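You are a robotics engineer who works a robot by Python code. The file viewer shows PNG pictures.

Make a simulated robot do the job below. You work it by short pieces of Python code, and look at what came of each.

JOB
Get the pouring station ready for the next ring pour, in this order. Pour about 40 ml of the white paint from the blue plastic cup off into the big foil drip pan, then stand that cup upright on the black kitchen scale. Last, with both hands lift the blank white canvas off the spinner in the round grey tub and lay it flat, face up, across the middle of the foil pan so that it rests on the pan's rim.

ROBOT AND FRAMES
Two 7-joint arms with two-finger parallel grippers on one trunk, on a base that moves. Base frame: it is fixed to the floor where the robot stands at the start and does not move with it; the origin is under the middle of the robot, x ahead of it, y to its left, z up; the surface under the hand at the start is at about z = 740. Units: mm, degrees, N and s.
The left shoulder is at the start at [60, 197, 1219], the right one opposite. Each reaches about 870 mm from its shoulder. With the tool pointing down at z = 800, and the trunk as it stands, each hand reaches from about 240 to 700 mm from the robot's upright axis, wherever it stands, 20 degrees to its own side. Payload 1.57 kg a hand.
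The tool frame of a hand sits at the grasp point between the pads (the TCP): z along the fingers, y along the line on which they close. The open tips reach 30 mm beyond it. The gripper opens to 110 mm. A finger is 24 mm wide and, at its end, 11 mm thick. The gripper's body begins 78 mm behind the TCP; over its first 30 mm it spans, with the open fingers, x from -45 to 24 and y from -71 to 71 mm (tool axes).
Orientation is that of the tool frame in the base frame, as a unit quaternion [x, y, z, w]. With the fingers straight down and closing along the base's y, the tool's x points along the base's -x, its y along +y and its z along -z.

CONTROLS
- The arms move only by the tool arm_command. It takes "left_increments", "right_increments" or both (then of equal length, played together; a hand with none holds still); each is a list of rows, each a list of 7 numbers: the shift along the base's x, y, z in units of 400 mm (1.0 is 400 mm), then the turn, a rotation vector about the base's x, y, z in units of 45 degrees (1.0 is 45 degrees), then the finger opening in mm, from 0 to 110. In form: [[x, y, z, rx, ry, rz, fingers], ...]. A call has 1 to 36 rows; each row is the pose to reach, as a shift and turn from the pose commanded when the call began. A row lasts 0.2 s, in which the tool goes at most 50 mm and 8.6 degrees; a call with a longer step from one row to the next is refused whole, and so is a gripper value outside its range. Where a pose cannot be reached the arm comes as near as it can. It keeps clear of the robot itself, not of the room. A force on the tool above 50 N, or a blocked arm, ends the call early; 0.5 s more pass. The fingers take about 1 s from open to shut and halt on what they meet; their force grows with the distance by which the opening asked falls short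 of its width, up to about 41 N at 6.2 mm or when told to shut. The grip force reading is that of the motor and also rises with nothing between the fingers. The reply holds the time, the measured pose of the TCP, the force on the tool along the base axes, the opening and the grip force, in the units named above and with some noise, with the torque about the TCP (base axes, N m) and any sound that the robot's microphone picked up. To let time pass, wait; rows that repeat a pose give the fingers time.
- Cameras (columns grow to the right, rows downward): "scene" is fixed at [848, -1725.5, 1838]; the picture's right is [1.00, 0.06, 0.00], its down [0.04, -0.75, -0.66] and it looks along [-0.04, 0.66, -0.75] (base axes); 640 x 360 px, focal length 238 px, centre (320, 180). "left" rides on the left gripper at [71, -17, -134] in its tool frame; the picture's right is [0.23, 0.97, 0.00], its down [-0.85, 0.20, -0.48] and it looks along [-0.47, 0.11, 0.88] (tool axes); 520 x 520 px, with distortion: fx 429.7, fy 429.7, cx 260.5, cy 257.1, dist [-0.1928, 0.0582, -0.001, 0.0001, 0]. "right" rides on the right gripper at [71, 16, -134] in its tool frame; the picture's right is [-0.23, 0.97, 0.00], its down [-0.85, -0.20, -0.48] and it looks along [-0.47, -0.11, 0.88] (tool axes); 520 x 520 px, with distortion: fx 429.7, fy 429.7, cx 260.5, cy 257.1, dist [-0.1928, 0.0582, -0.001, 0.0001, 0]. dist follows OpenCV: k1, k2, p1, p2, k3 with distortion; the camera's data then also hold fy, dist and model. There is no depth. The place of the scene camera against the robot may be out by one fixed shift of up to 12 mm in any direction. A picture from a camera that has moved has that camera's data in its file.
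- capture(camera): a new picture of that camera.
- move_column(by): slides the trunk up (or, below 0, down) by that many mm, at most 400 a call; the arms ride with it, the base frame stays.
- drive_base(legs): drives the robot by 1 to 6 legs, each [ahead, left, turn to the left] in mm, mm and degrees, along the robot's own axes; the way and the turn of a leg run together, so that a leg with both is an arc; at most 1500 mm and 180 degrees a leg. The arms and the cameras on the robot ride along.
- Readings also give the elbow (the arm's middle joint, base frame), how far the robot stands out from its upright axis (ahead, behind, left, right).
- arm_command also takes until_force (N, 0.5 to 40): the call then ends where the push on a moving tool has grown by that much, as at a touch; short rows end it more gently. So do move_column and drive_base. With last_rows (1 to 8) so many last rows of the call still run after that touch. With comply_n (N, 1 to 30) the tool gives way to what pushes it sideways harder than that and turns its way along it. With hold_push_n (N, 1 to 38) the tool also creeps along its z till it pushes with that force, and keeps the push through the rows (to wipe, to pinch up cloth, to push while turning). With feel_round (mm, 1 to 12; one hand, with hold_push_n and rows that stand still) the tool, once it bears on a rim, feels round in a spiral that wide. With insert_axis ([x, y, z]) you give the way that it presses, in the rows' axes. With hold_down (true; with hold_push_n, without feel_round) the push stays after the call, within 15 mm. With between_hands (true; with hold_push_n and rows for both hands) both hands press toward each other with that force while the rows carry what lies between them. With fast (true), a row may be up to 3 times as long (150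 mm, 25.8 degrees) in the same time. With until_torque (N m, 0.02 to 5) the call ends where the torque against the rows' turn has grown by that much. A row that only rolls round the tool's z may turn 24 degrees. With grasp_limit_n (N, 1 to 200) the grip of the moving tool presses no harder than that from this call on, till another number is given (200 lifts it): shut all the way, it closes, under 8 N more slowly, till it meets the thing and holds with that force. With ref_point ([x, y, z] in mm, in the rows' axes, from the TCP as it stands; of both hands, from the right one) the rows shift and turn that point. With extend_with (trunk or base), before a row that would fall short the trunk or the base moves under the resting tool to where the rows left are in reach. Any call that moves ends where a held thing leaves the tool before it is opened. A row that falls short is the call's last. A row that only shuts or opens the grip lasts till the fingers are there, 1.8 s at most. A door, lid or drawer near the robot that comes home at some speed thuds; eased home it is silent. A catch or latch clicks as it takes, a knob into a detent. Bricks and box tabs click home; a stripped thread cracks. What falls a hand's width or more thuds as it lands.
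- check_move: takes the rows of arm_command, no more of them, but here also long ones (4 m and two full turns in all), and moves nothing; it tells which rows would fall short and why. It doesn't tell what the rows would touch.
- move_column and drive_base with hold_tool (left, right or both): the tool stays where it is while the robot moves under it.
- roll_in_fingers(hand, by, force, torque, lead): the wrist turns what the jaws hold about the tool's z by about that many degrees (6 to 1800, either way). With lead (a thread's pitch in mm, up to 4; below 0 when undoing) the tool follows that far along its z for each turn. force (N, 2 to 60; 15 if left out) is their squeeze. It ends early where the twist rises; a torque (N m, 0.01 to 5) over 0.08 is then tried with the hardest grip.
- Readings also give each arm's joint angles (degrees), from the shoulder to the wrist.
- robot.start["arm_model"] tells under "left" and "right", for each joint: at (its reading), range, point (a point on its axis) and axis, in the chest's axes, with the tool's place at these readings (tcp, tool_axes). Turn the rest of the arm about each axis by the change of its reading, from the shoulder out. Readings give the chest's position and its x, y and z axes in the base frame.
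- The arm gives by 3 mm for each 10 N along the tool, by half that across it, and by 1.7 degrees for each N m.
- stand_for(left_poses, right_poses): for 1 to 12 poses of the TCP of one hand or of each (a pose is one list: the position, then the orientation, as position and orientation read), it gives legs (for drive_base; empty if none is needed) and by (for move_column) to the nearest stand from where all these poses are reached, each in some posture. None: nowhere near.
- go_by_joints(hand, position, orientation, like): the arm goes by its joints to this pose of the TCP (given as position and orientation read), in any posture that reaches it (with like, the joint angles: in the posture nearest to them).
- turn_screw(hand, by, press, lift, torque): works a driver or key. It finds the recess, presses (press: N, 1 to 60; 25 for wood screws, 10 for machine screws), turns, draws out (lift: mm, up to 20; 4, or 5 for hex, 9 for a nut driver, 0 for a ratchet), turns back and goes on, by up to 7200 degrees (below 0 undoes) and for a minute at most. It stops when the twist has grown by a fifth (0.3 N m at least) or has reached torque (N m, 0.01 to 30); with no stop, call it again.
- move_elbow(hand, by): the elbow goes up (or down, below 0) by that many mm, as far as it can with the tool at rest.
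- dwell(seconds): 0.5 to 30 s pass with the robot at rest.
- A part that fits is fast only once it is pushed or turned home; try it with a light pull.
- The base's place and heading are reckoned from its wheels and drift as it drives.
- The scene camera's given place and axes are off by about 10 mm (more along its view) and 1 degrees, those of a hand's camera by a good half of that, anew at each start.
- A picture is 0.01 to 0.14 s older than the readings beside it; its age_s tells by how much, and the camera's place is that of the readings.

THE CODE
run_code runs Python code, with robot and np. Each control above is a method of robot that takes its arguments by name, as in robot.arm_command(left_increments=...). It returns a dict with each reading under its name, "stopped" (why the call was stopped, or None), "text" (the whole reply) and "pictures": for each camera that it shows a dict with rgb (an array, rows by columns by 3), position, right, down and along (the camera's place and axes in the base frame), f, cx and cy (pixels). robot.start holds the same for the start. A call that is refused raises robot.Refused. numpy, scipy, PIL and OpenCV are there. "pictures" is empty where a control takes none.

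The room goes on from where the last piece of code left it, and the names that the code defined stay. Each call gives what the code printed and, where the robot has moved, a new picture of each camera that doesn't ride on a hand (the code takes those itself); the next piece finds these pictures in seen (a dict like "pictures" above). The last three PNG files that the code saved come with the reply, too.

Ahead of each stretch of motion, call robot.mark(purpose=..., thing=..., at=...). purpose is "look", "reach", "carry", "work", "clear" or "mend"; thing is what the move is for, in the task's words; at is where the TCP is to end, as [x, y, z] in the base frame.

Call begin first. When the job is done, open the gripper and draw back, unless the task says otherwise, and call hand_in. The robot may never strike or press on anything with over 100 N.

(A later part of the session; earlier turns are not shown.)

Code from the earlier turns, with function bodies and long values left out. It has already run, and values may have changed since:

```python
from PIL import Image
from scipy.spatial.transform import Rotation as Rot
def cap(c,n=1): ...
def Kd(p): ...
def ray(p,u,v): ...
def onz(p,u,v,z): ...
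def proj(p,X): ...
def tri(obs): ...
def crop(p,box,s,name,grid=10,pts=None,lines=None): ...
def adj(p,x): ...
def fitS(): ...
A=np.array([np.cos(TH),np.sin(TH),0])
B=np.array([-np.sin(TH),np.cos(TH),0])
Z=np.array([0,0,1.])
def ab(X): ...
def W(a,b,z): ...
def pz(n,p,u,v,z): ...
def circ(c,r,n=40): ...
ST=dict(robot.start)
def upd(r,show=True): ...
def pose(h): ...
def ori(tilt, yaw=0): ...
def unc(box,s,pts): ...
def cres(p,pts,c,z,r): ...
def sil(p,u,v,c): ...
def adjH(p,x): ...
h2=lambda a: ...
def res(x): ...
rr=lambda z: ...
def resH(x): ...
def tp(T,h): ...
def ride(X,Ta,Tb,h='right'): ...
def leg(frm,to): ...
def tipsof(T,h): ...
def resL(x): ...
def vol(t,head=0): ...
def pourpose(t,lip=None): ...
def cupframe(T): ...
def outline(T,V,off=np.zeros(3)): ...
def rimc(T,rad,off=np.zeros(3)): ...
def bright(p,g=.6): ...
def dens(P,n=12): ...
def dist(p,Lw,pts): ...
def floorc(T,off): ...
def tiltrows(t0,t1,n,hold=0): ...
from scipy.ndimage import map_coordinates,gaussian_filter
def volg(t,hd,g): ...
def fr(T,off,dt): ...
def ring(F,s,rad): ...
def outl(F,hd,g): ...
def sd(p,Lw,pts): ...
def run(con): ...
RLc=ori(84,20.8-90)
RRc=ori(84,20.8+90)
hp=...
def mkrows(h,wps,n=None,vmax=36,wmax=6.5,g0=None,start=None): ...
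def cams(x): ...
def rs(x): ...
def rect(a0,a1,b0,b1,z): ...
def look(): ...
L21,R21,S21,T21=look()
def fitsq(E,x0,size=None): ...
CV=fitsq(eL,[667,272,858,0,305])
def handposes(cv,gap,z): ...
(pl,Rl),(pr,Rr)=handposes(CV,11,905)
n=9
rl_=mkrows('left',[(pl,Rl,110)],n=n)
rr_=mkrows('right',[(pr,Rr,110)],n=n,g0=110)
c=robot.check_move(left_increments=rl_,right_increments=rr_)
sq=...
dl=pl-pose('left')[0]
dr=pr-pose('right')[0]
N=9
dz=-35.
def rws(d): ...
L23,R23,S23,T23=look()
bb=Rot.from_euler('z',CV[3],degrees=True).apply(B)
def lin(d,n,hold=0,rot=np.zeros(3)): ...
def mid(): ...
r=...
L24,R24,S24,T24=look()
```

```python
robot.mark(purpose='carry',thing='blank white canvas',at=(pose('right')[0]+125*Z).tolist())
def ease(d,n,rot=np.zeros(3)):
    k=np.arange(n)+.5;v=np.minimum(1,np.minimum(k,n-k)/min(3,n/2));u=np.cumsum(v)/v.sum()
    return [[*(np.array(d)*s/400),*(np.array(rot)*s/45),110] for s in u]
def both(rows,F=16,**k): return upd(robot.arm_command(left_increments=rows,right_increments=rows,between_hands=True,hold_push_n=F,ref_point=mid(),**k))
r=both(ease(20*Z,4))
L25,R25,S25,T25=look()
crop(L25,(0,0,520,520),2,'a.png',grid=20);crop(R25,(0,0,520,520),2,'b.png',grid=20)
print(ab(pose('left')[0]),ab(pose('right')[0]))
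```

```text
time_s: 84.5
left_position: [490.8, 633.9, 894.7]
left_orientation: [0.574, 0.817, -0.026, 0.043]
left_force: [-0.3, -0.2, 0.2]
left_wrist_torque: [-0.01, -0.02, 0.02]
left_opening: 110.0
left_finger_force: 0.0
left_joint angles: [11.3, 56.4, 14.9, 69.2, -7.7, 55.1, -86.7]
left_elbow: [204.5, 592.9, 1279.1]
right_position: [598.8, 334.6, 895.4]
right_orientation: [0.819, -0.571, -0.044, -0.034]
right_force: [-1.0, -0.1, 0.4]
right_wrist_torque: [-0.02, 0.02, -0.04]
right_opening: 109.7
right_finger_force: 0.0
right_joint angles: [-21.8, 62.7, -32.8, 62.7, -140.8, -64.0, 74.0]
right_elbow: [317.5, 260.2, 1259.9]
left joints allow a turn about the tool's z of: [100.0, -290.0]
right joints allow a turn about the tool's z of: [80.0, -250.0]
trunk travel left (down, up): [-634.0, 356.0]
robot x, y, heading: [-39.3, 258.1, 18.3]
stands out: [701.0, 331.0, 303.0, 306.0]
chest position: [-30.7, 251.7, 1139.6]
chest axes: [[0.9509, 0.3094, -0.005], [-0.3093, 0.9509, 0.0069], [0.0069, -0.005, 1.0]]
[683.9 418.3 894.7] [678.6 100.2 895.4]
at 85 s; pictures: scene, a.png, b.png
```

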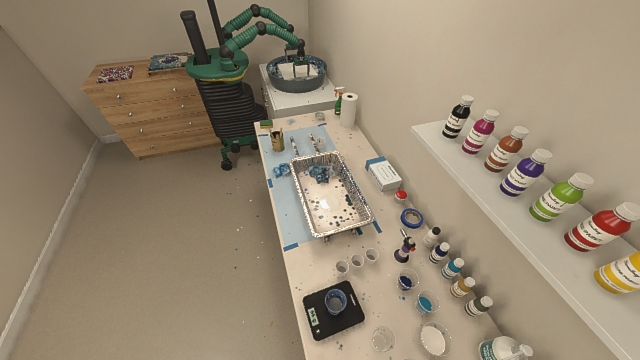

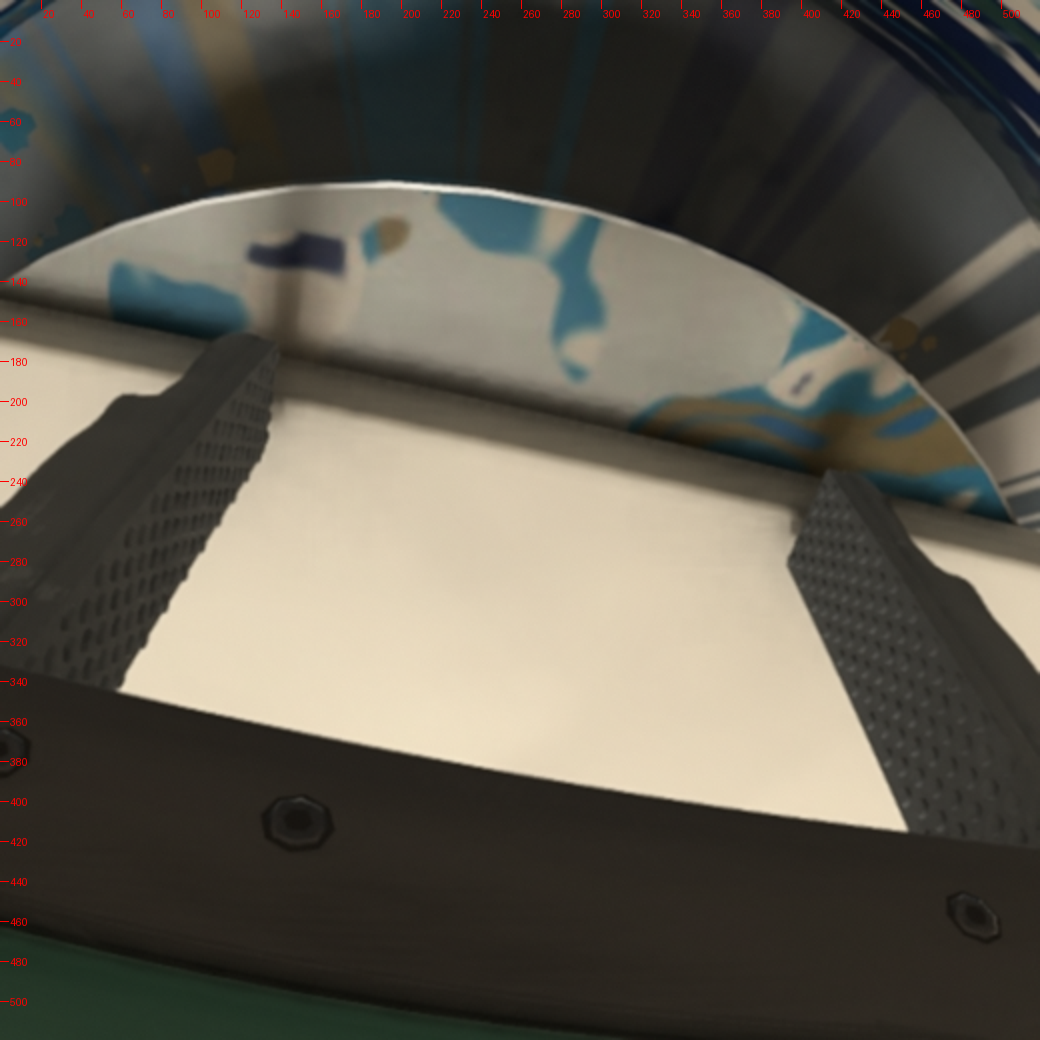

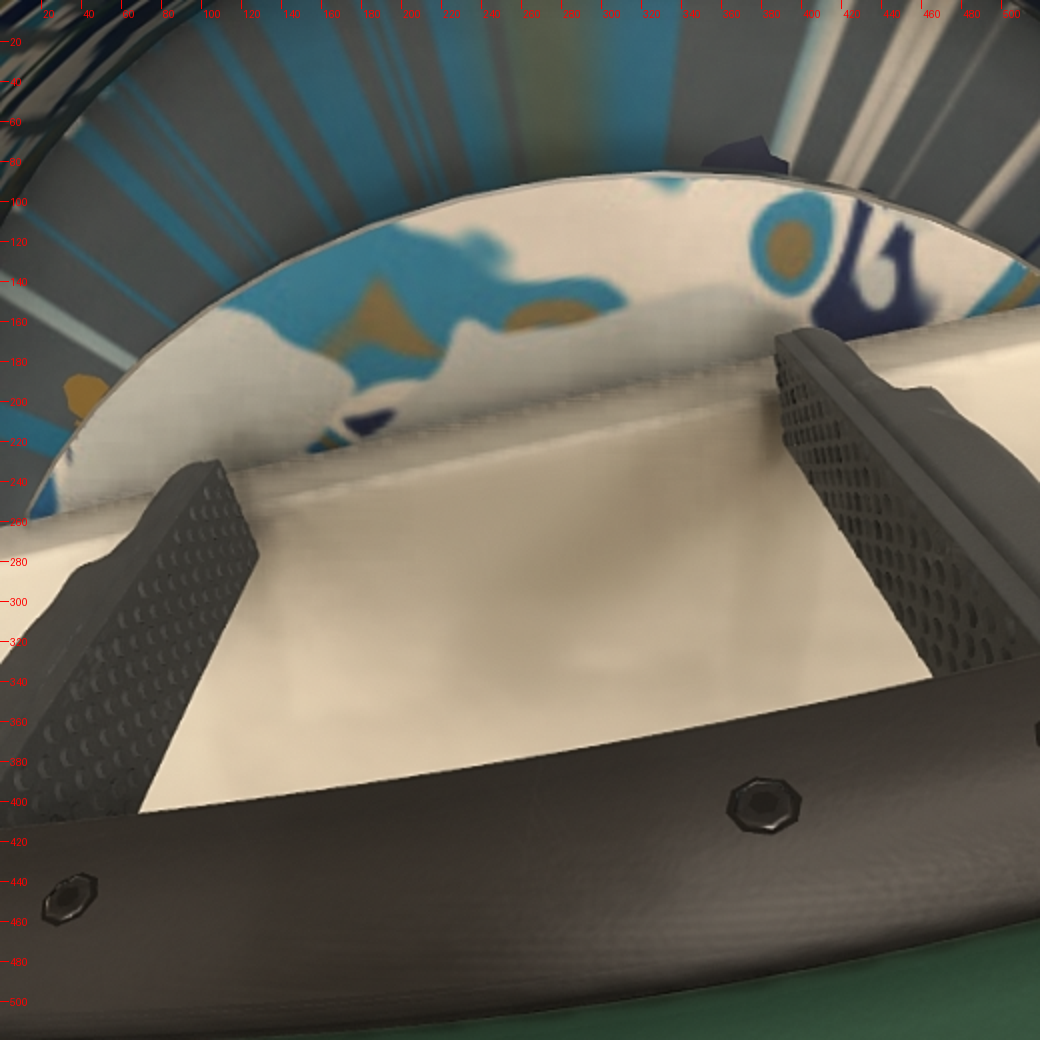

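```python
CV2=np.array([680,259,858,-0.75,305.]);PHI=12
def padposes(cv,gap,z):
    Ry=Rot.from_euler('z',cv[3],degrees=True);c=W(cv[0],cv[1],z);b=Ry.apply(B);f=np.radians(PHI);d=152.5+gap-(55*np.cos(f)-30*np.sin(f))
    return (c+d*b,Ry*Rot.from_rotvec(-A*f)*ori(90,20.8)),(c-d*b,Ry*Rot.from_rotvec(A*f)*ori(90,20.8))
(pl,Rl),(pr,Rr)=padposes(CV2,9,915)
n=15
def via(h,R1_):
    p,R=pose(h);return (p+16*Z,Rot.from_rotvec((R1_*R.inv()).as_rotvec()*.12)*R,110)
rl_=mkrows('left',[via('left',Rl),(pl,Rl,110)],n=n,g0=110);rr_=mkrows('right',[via('right',Rr),(pr,Rr,110)],n=n,g0=110)
for h,rw in [('left',rl_),('right',rr_)]:
    p,R=pose(h);print(np.array([(p+np.array(w[:3])*400+(Rot.from_rotvec(np.radians(np.array(w[3:6])*45))*R).apply(hp))[:,2].min() for w in rw]),np.linalg.norm(np.diff(np.array(rw),axis=0)[:,3:6],axis=1).max()*45)
c=robot.check_move(left_increments=rl_,right_increments=rr_);print(c['text'])
(ql,_),(qr,_)=padposes(CV2,-8,885)
print(robot.check_move(left_increments=mkrows('left',[(ql,Rl,110)],n=n),right_increments=mkrows('right',[(qr,Rr,110)],n=n))['text'])
if 'every row' in c['text']:
    robot.mark(purpose='mend',thing='blank white canvas',at=padposes(CV2,0,886)[1][0].tolist())
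    r=upd(robot.arm_command(left_increments=rl_,right_increments=rr_,grasp_limit_n=200))
    L26,R26,S26,T26=look()
    crop(L26,(0,0,520,520),2,'a.png',grid=20,lines=[sq(CV2)]);crop(R26,(0,0,520,520),2,'b.png',grid=20,lines=[sq(CV2)]);crop(S26,(240,10,350,110),10,'c.png')
    print(ab(pl),ab(pose('left')[0]),ab(pr),ab(pose('right')[0]))
```

```text
[865.6 872.4 877.9 877.3 876.6 875.8 875.  874.2 873.5 872.7 872.1 871.6 871.3 871.1 871.1] 7.5367043737129435
[866.3 873.  878.4 877.6 876.8 875.9 875.  874.2 873.4 872.6 872.  871.5 871.3 871.1 871.1] 7.529242007345517
every row is in reach
every row is in reach
time_s: 87.9
left_position: [503.3, 590.6, 916.7]
left_orientation: [-0.177, 0.979, -0.102, 0.019]
left_force: [-0.9, -0.3, 0.4]
left_wrist_torque: [0.02, 0.01, 0.0]
left_opening: 110.0
left_finger_force: 0.1
left_joint angles: [1.0, 53.6, 0.2, 69.8, 14.4, 56.9, -6.4]
left_elbow: [215.8, 553.8, 1297.2]
right_position: [582.2, 376.5, 915.9]
right_orientation: [-0.169, 0.98, 0.103, -0.021]
right_force: [-0.5, 0.2, -0.6]
right_wrist_torque: [0.0, -0.01, -0.02]
right_opening: 109.7
right_finger_force: 0.0
right_joint angles: [-27.6, 64.2, -41.8, 61.8, -127.4, -70.5, 162.2]
right_elbow: [297.7, 279.6, 1250.3]
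left joints allow a turn about the tool's z of: [200.0, -200.0]
right joints allow a turn about the tool's z of: [0.0, -350.0]
trunk travel left (down, up): [-634.0, 356.0]
robot x, y, heading: [-39.3, 258.1, 18.3]
stands out: [675.0, 331.0, 302.0, 306.0]
chest position: [-29.0, 252.5, 1139.0]
chest axes: [[0.9509, 0.3093, -0.0049], [-0.3093, 0.9509, 0.0069], [0.0068, -0.005, 1.0]]
[681.5 372.9 915. ] [680.2 373.4 916.7] [678.5 145.1 915. ] [678.  145.2 915.9]
at 88 s; pictures: scene, a.png, b.png, c.png
```

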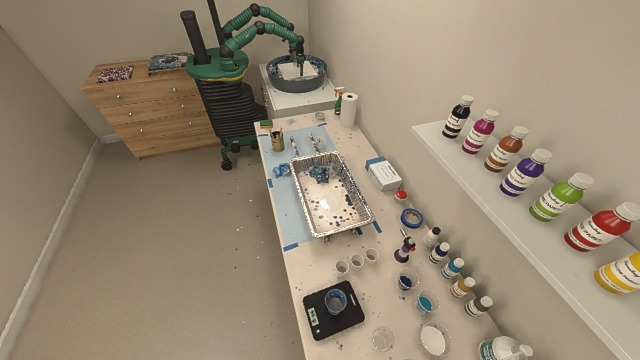

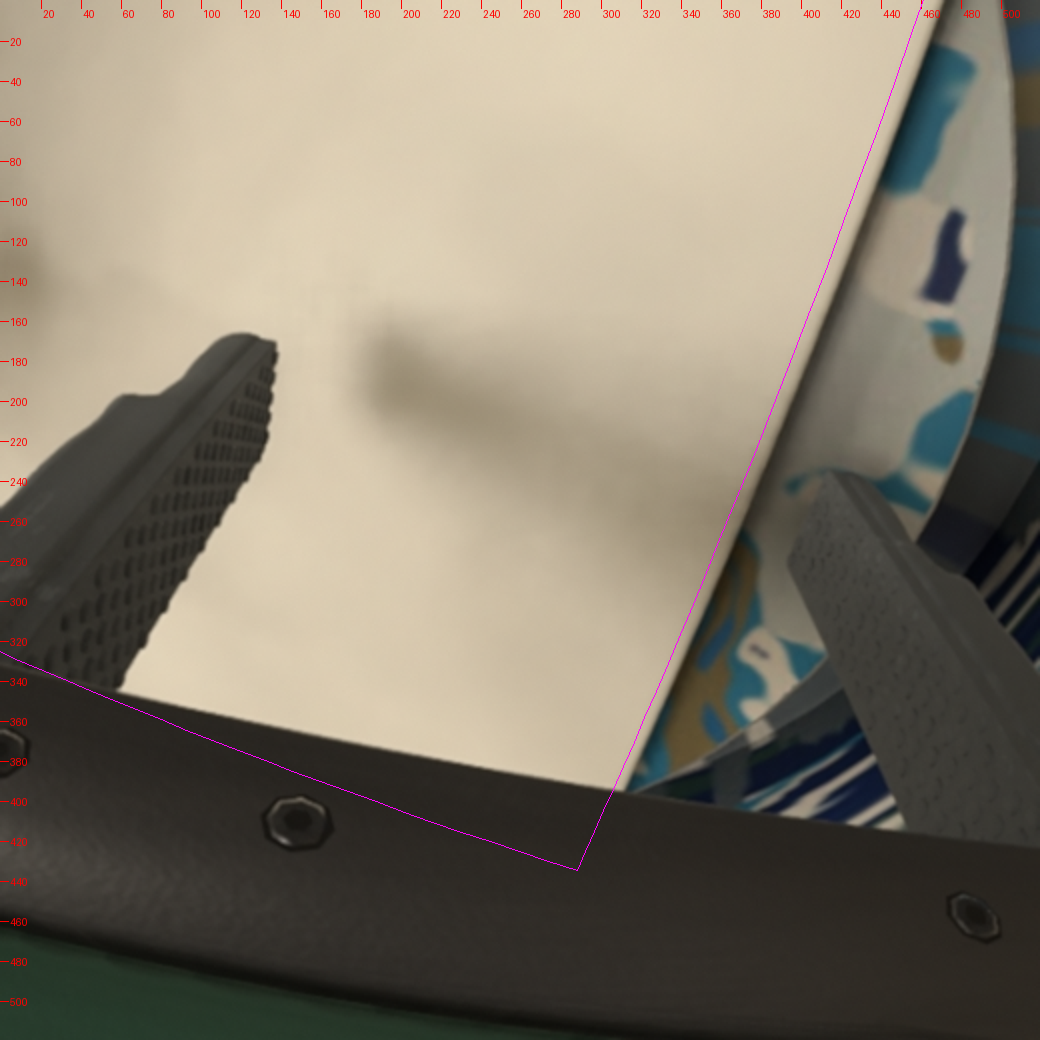

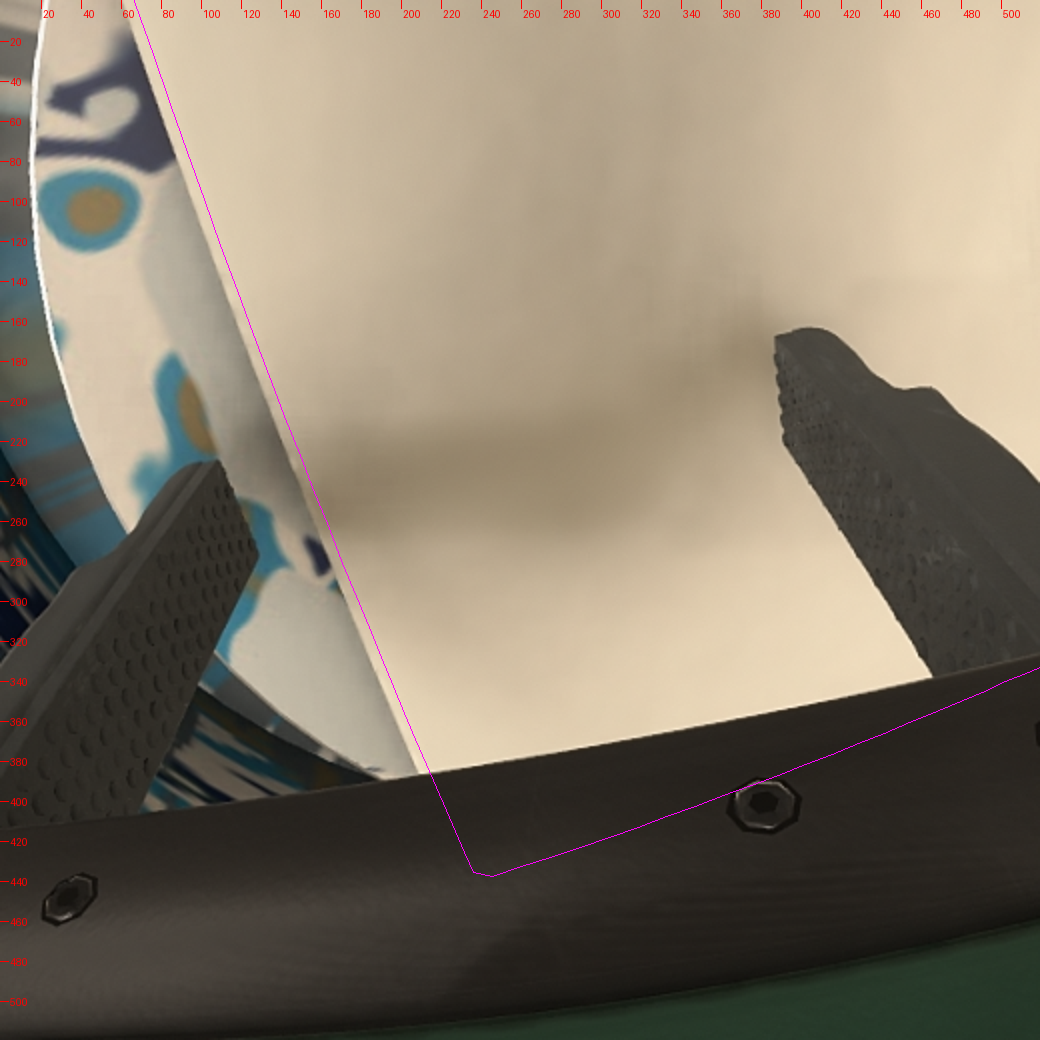

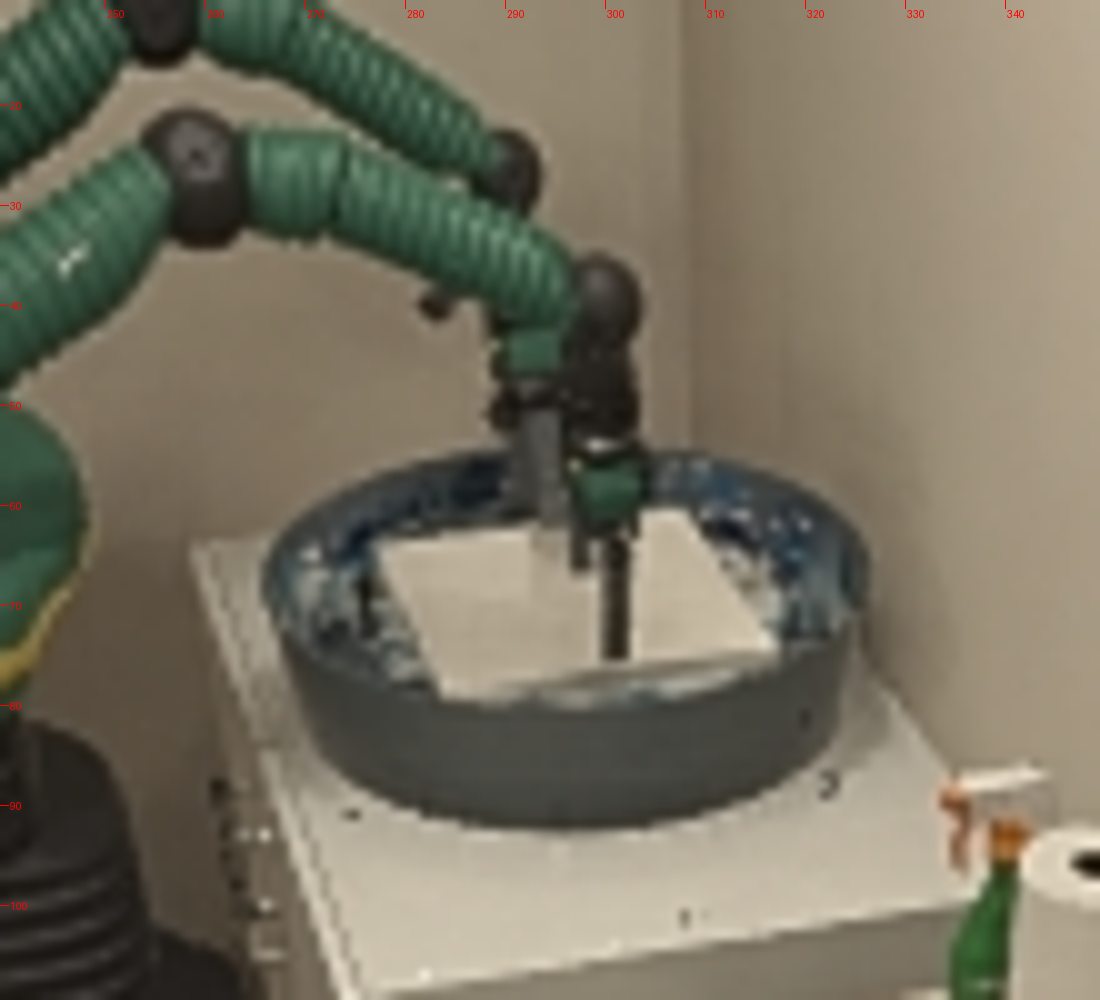

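```python
sh=[]
for pa,a,pb,b in [(R21,(737,304),R26,(95,211)),(R21,(498,411),R26,(318,557)),(L21,(381,104),L26,(948,349)),(L21,(650,195),L26,(759,652))]:
    sh.append(ab(onz(pb,*h2(b),844))-ab(onz(pa,*h2(a),844)))
print(np.array(sh));da=np.mean(sh,0)[0];print(CV[0]+da)
CV2[0]=CV[0]+da/2
(pl,Rl),(pr,Rr)=padposes(CV2,6,886)
r=upd(robot.arm_command(left_increments=ease(pl-pose('left')[0],8),right_increments=ease(pr-pose('right')[0],8),until_force=4),False)
print(r['stopped'],ab(pose('left')[0]),ab(pose('right')[0]),r['left_force'],r['right_force'])
L27,R27,S27,T27=look()
crop(L27,(0,0,520,520),2,'a.png',grid=20,lines=[sq(CV2)]);crop(R27,(0,0,520,520),2,'b.png',grid=20,lines=[sq(CV2)])
```

```text
[[-1.9  1.2  0. ]
 [-1.7  0.5  0. ]
 [ 1.7  4.6  0. ]
 [ 2.6  5.5  0. ]]
679.225679425108
None [679.3 368.4 885. ] [677.7 148.4 884.3] [1.3, 0.3, -0.2] [-0.2, 1.4, 1.7]
at 90 s; pictures: scene, a.png, b.png
```

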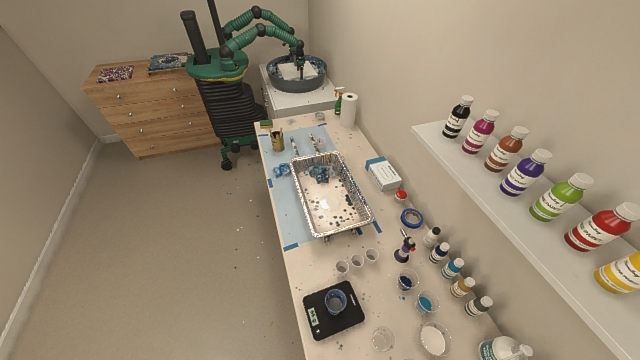

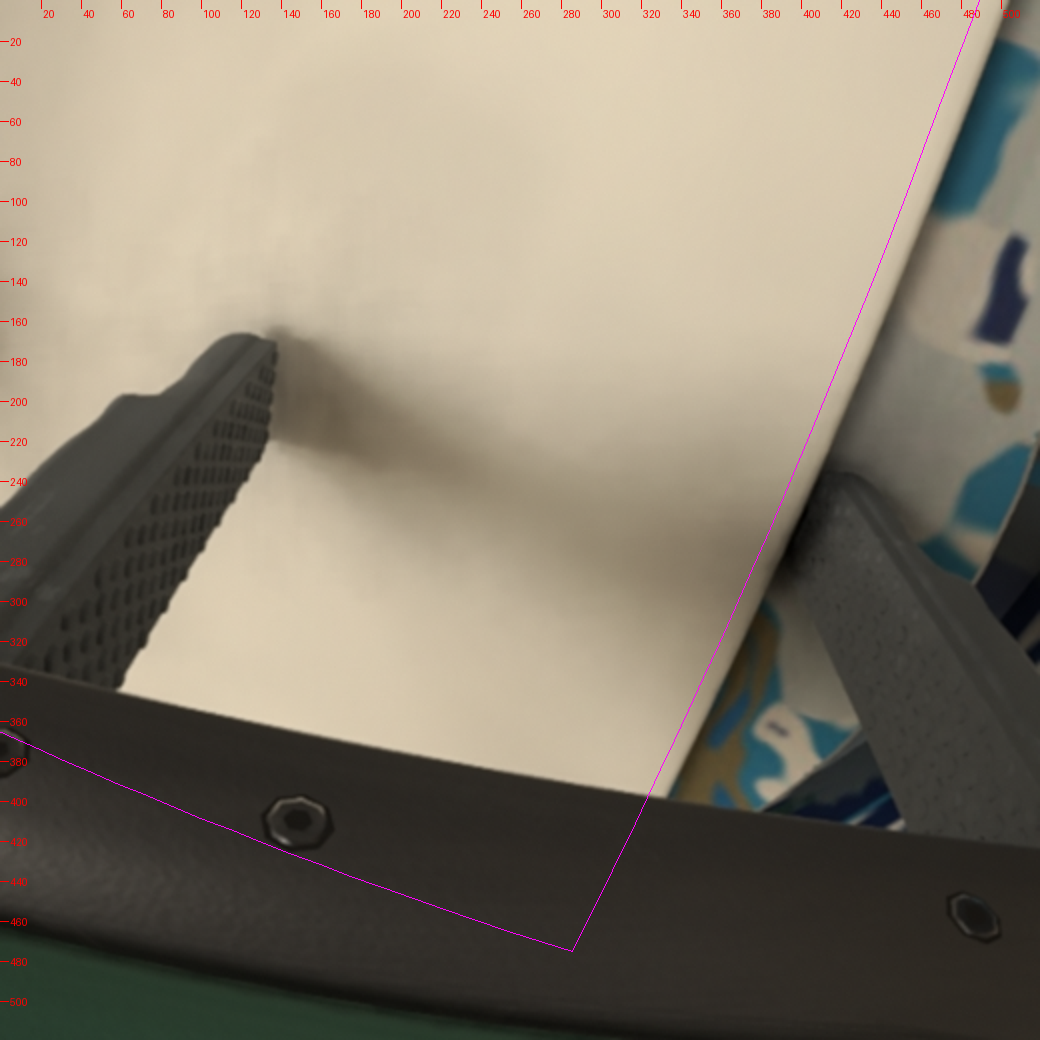

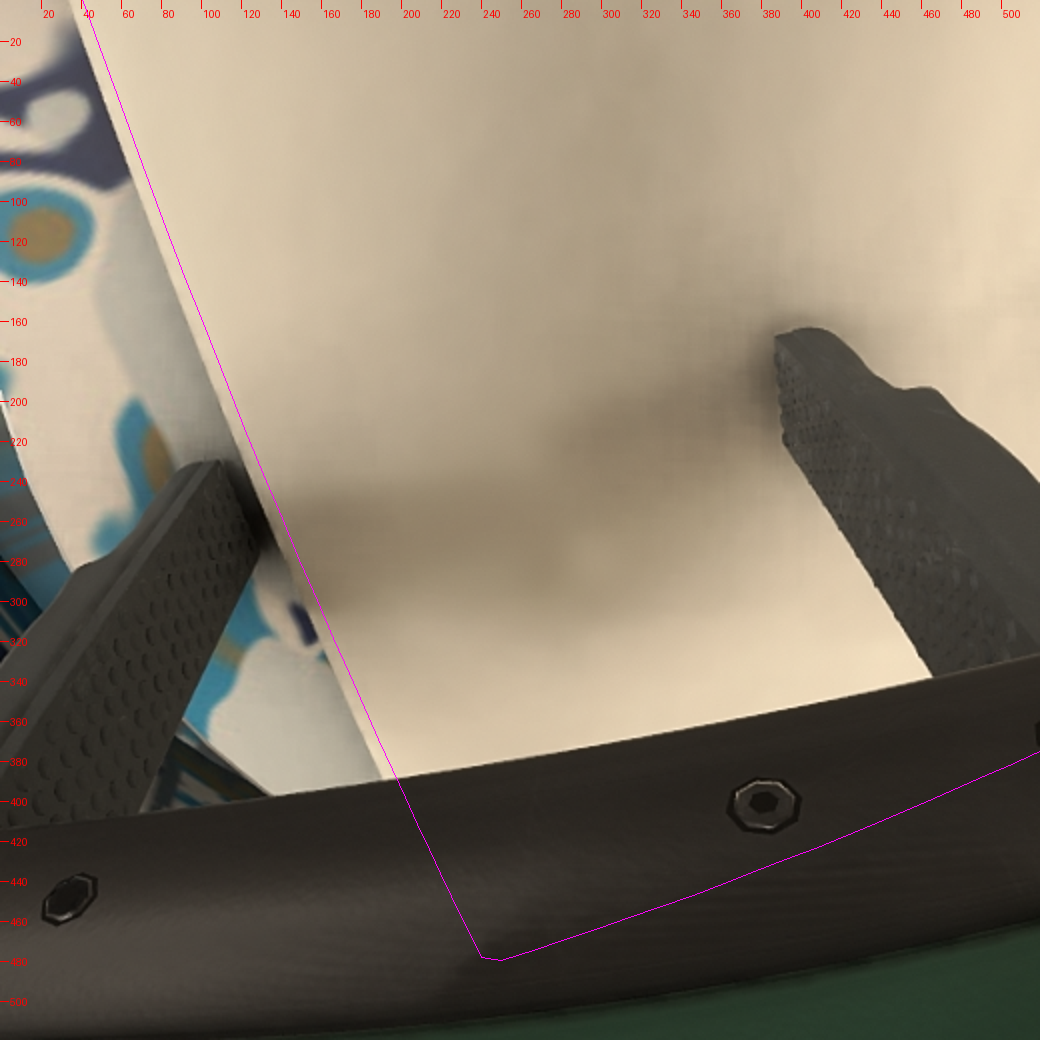

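```python
def brief(r):
    print(r['stopped'],r['time_s'],r.get('sound'),r['robot x, y, heading'])
    for h in('left','right'):
        p,R=pose(h);print(h,ab(p),'F',ab(r[h+'_force']),'mean',ab(r[h+'_mean force']) if h+'_mean force' in r else None,'T',np.round(ab(r[h+'_wrist_torque']),2).tolist(),'open',r[h+'_opening'],'tilt',np.degrees(np.arcsin(R.apply([0,1,0])[2])).round(1),r[h+'_joint angles'])
r=upd(robot.arm_command(left_increments=lin(.8*Z,2,5),right_increments=lin(1.3*Z,2,5),between_hands=True,hold_push_n=22,ref_point=mid()),False);brief(r)
L28,R28,S28,T28=look()
ok=all(abs(r[h+'_force'][2])<6 and 17<abs(ab(r[h+'_force'])[1])<30 for h in('left','right'))
if ok:
    robot.mark(purpose='carry',thing='blank white canvas',at=(pose('right')[0]+125*Z).tolist())
    r=upd(robot.move_column(by=7),False);brief(r)
    L29,R29,S29,T29=look()
    Image.fromarray(np.vstack([np.hstack([L28['rgb'],R28['rgb']]),np.hstack([L29['rgb'],R29['rgb']])])).save('a.png')
else: Image.fromarray(np.hstack([L28['rgb'],R28['rgb']])).save('a.png')
```

```text
None 91.5 None [-39.3, 258.1, 18.3]
left [679.4 362.2 886.1] F [ 0.6 22.4 -0.4] mean [ 0.2 19.5 -1.4] T [0.76, -0.05, -0.04] open 110.1 tilt -9.9 [-1.4, 56.5, -0.5, 69.8, 13.4, 53.3, -4.4]
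right [677.6 154.7 885.5] F [ -0.7 -21.3  -1.9] mean [ -0.4 -19.5  -1.5] T [-0.78, 0.02, 0.19] open 109.8 tilt 9.9 [-29.3, 67.7, -42.1, 61.2, -126.8, -67.7, 163.4]
None 92.4 None [-39.3, 258.1, 18.3]
left [680.2 361.7 891.7] F [-0.2 21.5 -1.3] mean None T [0.79, 0.01, -0.08] open 110.1 tilt -9.9 [-1.3, 56.7, -0.2, 69.5, 13.0, 53.5, -4.2]
right [679.8 154.8 891.9] F [ -1.2 -21.7  -0.8] mean None T [-0.73, 0.02, 0.17] open 109.8 tilt 9.9 [-29.3, 67.7, -42.2, 61.0, -126.8, -67.8, 163.5]
at 92 s; pictures: scene, a.png
```

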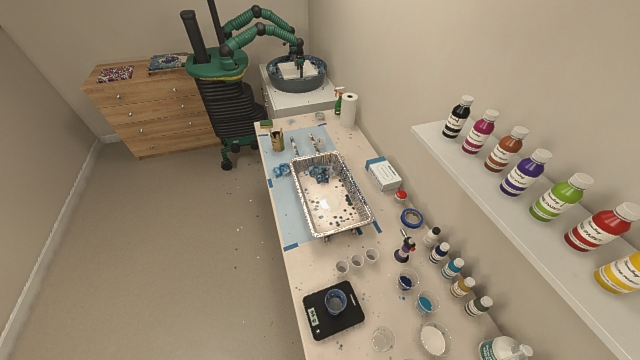

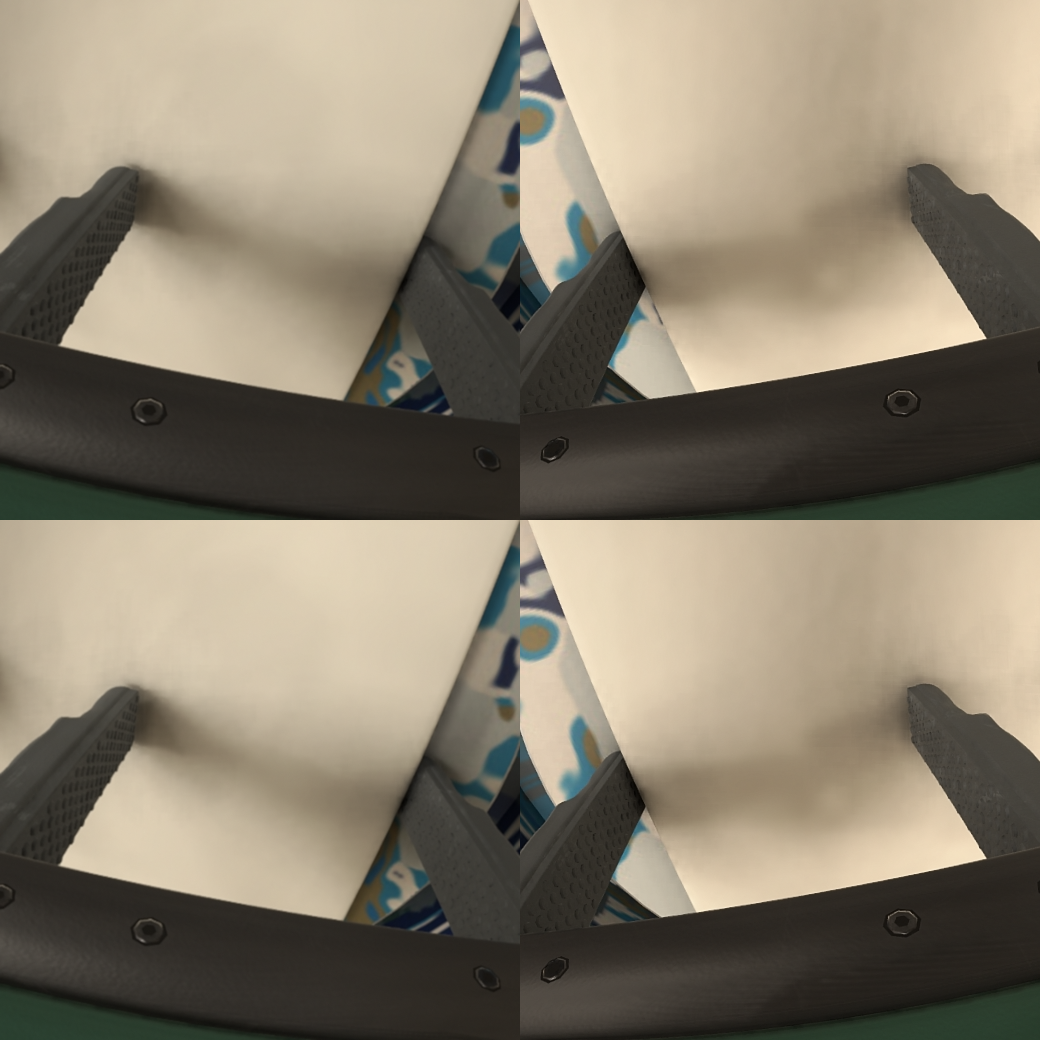

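```python
def edges(Lp,Rp):
    out=[]
    for p,sg,pts in [(Lp,-1,[(30,505),(70,490),(100,478),(340,371),(390,348)]),(Rp,1,[(30,19),(60,30),(80,38),(320,144),(385,173)])]:
        g=gaussian_filter(p['rgb'][:,:,0].astype(float),1.0);o=[]
        for v,u in pts:
            us=np.arange(max(1,u-18),min(518,u+18),.1);d=sg*(map_coordinates(g,[us*0+v,us+.5],order=3)-map_coordinates(g,[us*0+v,us-.5],order=3));o.append(us[d.argmax()])
        out.append(o)
    return np.array(out)
E28=edges(L28,R28);E29=edges(L29,R29);print(E28,E29-E28,sep='\n')
if np.abs(E29-E28)[:,:3].max()<2.5:
    r=upd(robot.move_column(by=118),False);brief(r)
    L30,R30,S30,T30=look();E30=edges(L30,R30);print(E30-E28)
    Image.fromarray(np.hstack([L30['rgb'],R30['rgb']])).save('a.png');crop(S30,(240,0,350,100),10,'c.png',lines=[sq(CV2,858+pose('left')[0][2]-885)+W(-12,13,0)])
```

```text
[[507.4 491.6 479.5 372.9 347.6]
 [ 19.1  30.8  38.3 141.5 172.6]]
[[ 0.2  0.2  0.3  0.1  0.1]
 [ 0.4  0.1  0.1 -0.1 -0.1]]
None 94.5 None [-39.4, 258.1, 18.3]
left [ 680.6  360.7 1008.6] F [ 0.3 21.5 -1.1] mean None T [0.79, -0.03, -0.08] open 110.1 tilt -9.9 [-1.3, 56.6, -0.3, 69.7, 13.1, 53.4, -4.3]
right [ 680.3  155.1 1007.5] F [ -0.  -21.   -0.8] mean None T [-0.79, 0.03, 0.15] open 109.8 tilt 9.9 [-29.4, 67.6, -42.2, 61.1, -126.8, -67.9, 163.5]
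[[ 0.5  0.4  0.5  0.   0.3]
 [ 0.2 -0.1  0.3 -0.4  0. ]]
at 94 s; pictures: scene, a.png, c.png
```

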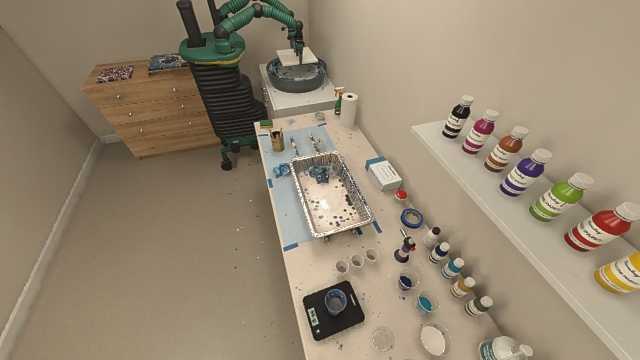

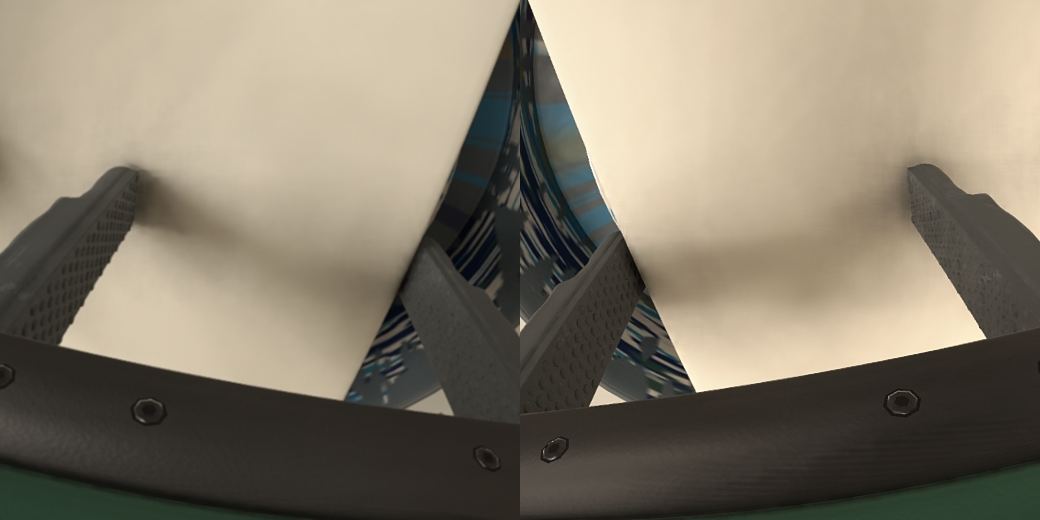

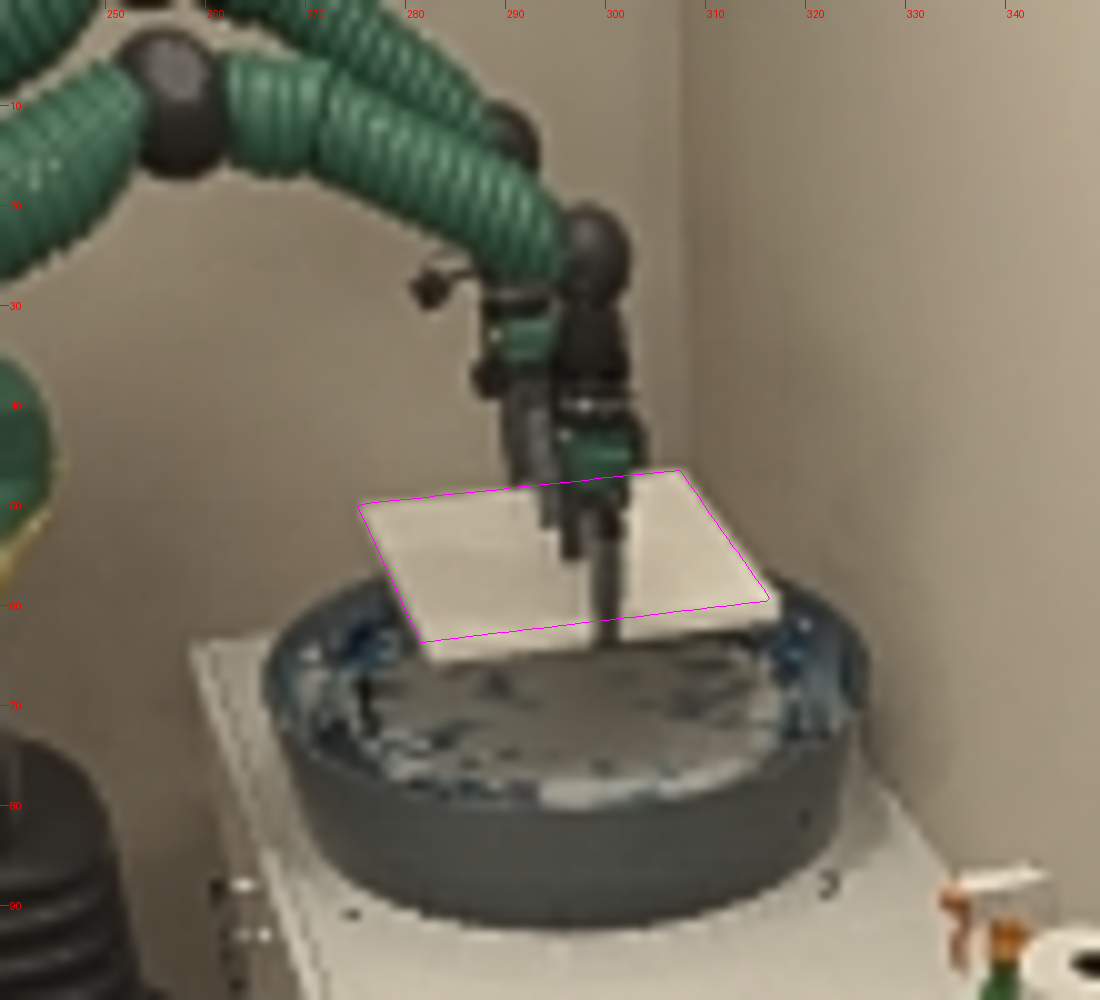

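```python
Rc=Rot.from_euler('z',-.75,degrees=True)
def true2odo(a,b,z): return W(679.5,259,0)+Rc.apply(W(a-667,b-272,z))
tgt=true2odo(483,-1138,0)
robot.mark(purpose='carry',thing='blank white canvas onto the foil pan',at=(tgt-103*B+890*Z).tolist())
r=upd(robot.drive_base(legs=[[-220,0,0]]),False);brief(r);print(r['chest axes'])
L31,R31,S31,T31=look();print(edges(L31,R31)-E28)
def cen(): return (pose('left')[0]+pose('right')[0])/2
def yaw(): d=pose('left')[0]-pose('right')[0];return np.degrees(np.arctan2(-d[0],d[1]))
b0=np.array(ST['robot x, y, heading']);dh=18.1-b0[2]
off=Rot.from_euler('z',dh,degrees=True).apply(cen()-[*b0[:2],0]);b1=np.r_[(tgt-off)[:2],18.1];lg=leg(b0,b1);print(lg,yaw())
if r['stopped'] is None and abs(ab(r['left_force'])[1])>16 and abs(dh)<5 and -10<lg[0]<140:
    r=upd(robot.drive_base(legs=[lg]),False);brief(r);print(r['chest axes'])
L32,R32,S32,T32=look();print(edges(L32,R32)-E28,ab(cen()),ab(tgt),yaw())
crop(L32,(0,0,520,520),2,'a.png',grid=20);crop(R32,(0,0,520,520),2,'b.png',grid=20);crop(S32,(265,120,395,250),8,'c.png')
```

```text
stopped in leg 1: the robot was blocked (the scanner: something stands in the base's way); the commanded pose is now the measured one 96.1 None [-39.0, 258.2, 18.3]
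left [ 680.6  360.5 1009.1] F [ 0.7 22.4 -1.8] mean None T [0.81, -0.04, -0.08] open 110.1 tilt -9.9 [-1.4, 56.6, -0.4, 69.7, 13.1, 53.4, -4.2]
right [ 680.3  155.  1008. ] F [ -0.7 -21.5  -0.8] mean None T [-0.79, 0.0, 0.12] open 109.8 tilt 9.9 [-29.4, 67.5, -42.2, 61.1, -126.8, -67.9, 163.5]
[[0.951, 0.3091, -0.0051], [-0.309, 0.951, 0.0063], [0.0068, -0.0044, 1.0]]
[[ 0.5  0.4  0.5  0.   0.4]
 [ 0.2  0.   0.3 -0.5 -0.1]]
[-139.47787920090275, -1411.8429482188944, -0.1999999999999993] 20.719215535177337
[[ 0.5  0.4  0.5  0.   0.4]
 [ 0.2  0.   0.3 -0.5 -0.1]] [ 680.4  257.8 1008.5] [  477.1 -1148.5     0. ] 20.719215535177337
at 96 s; pictures: scene, a.png, b.png, c.png
```

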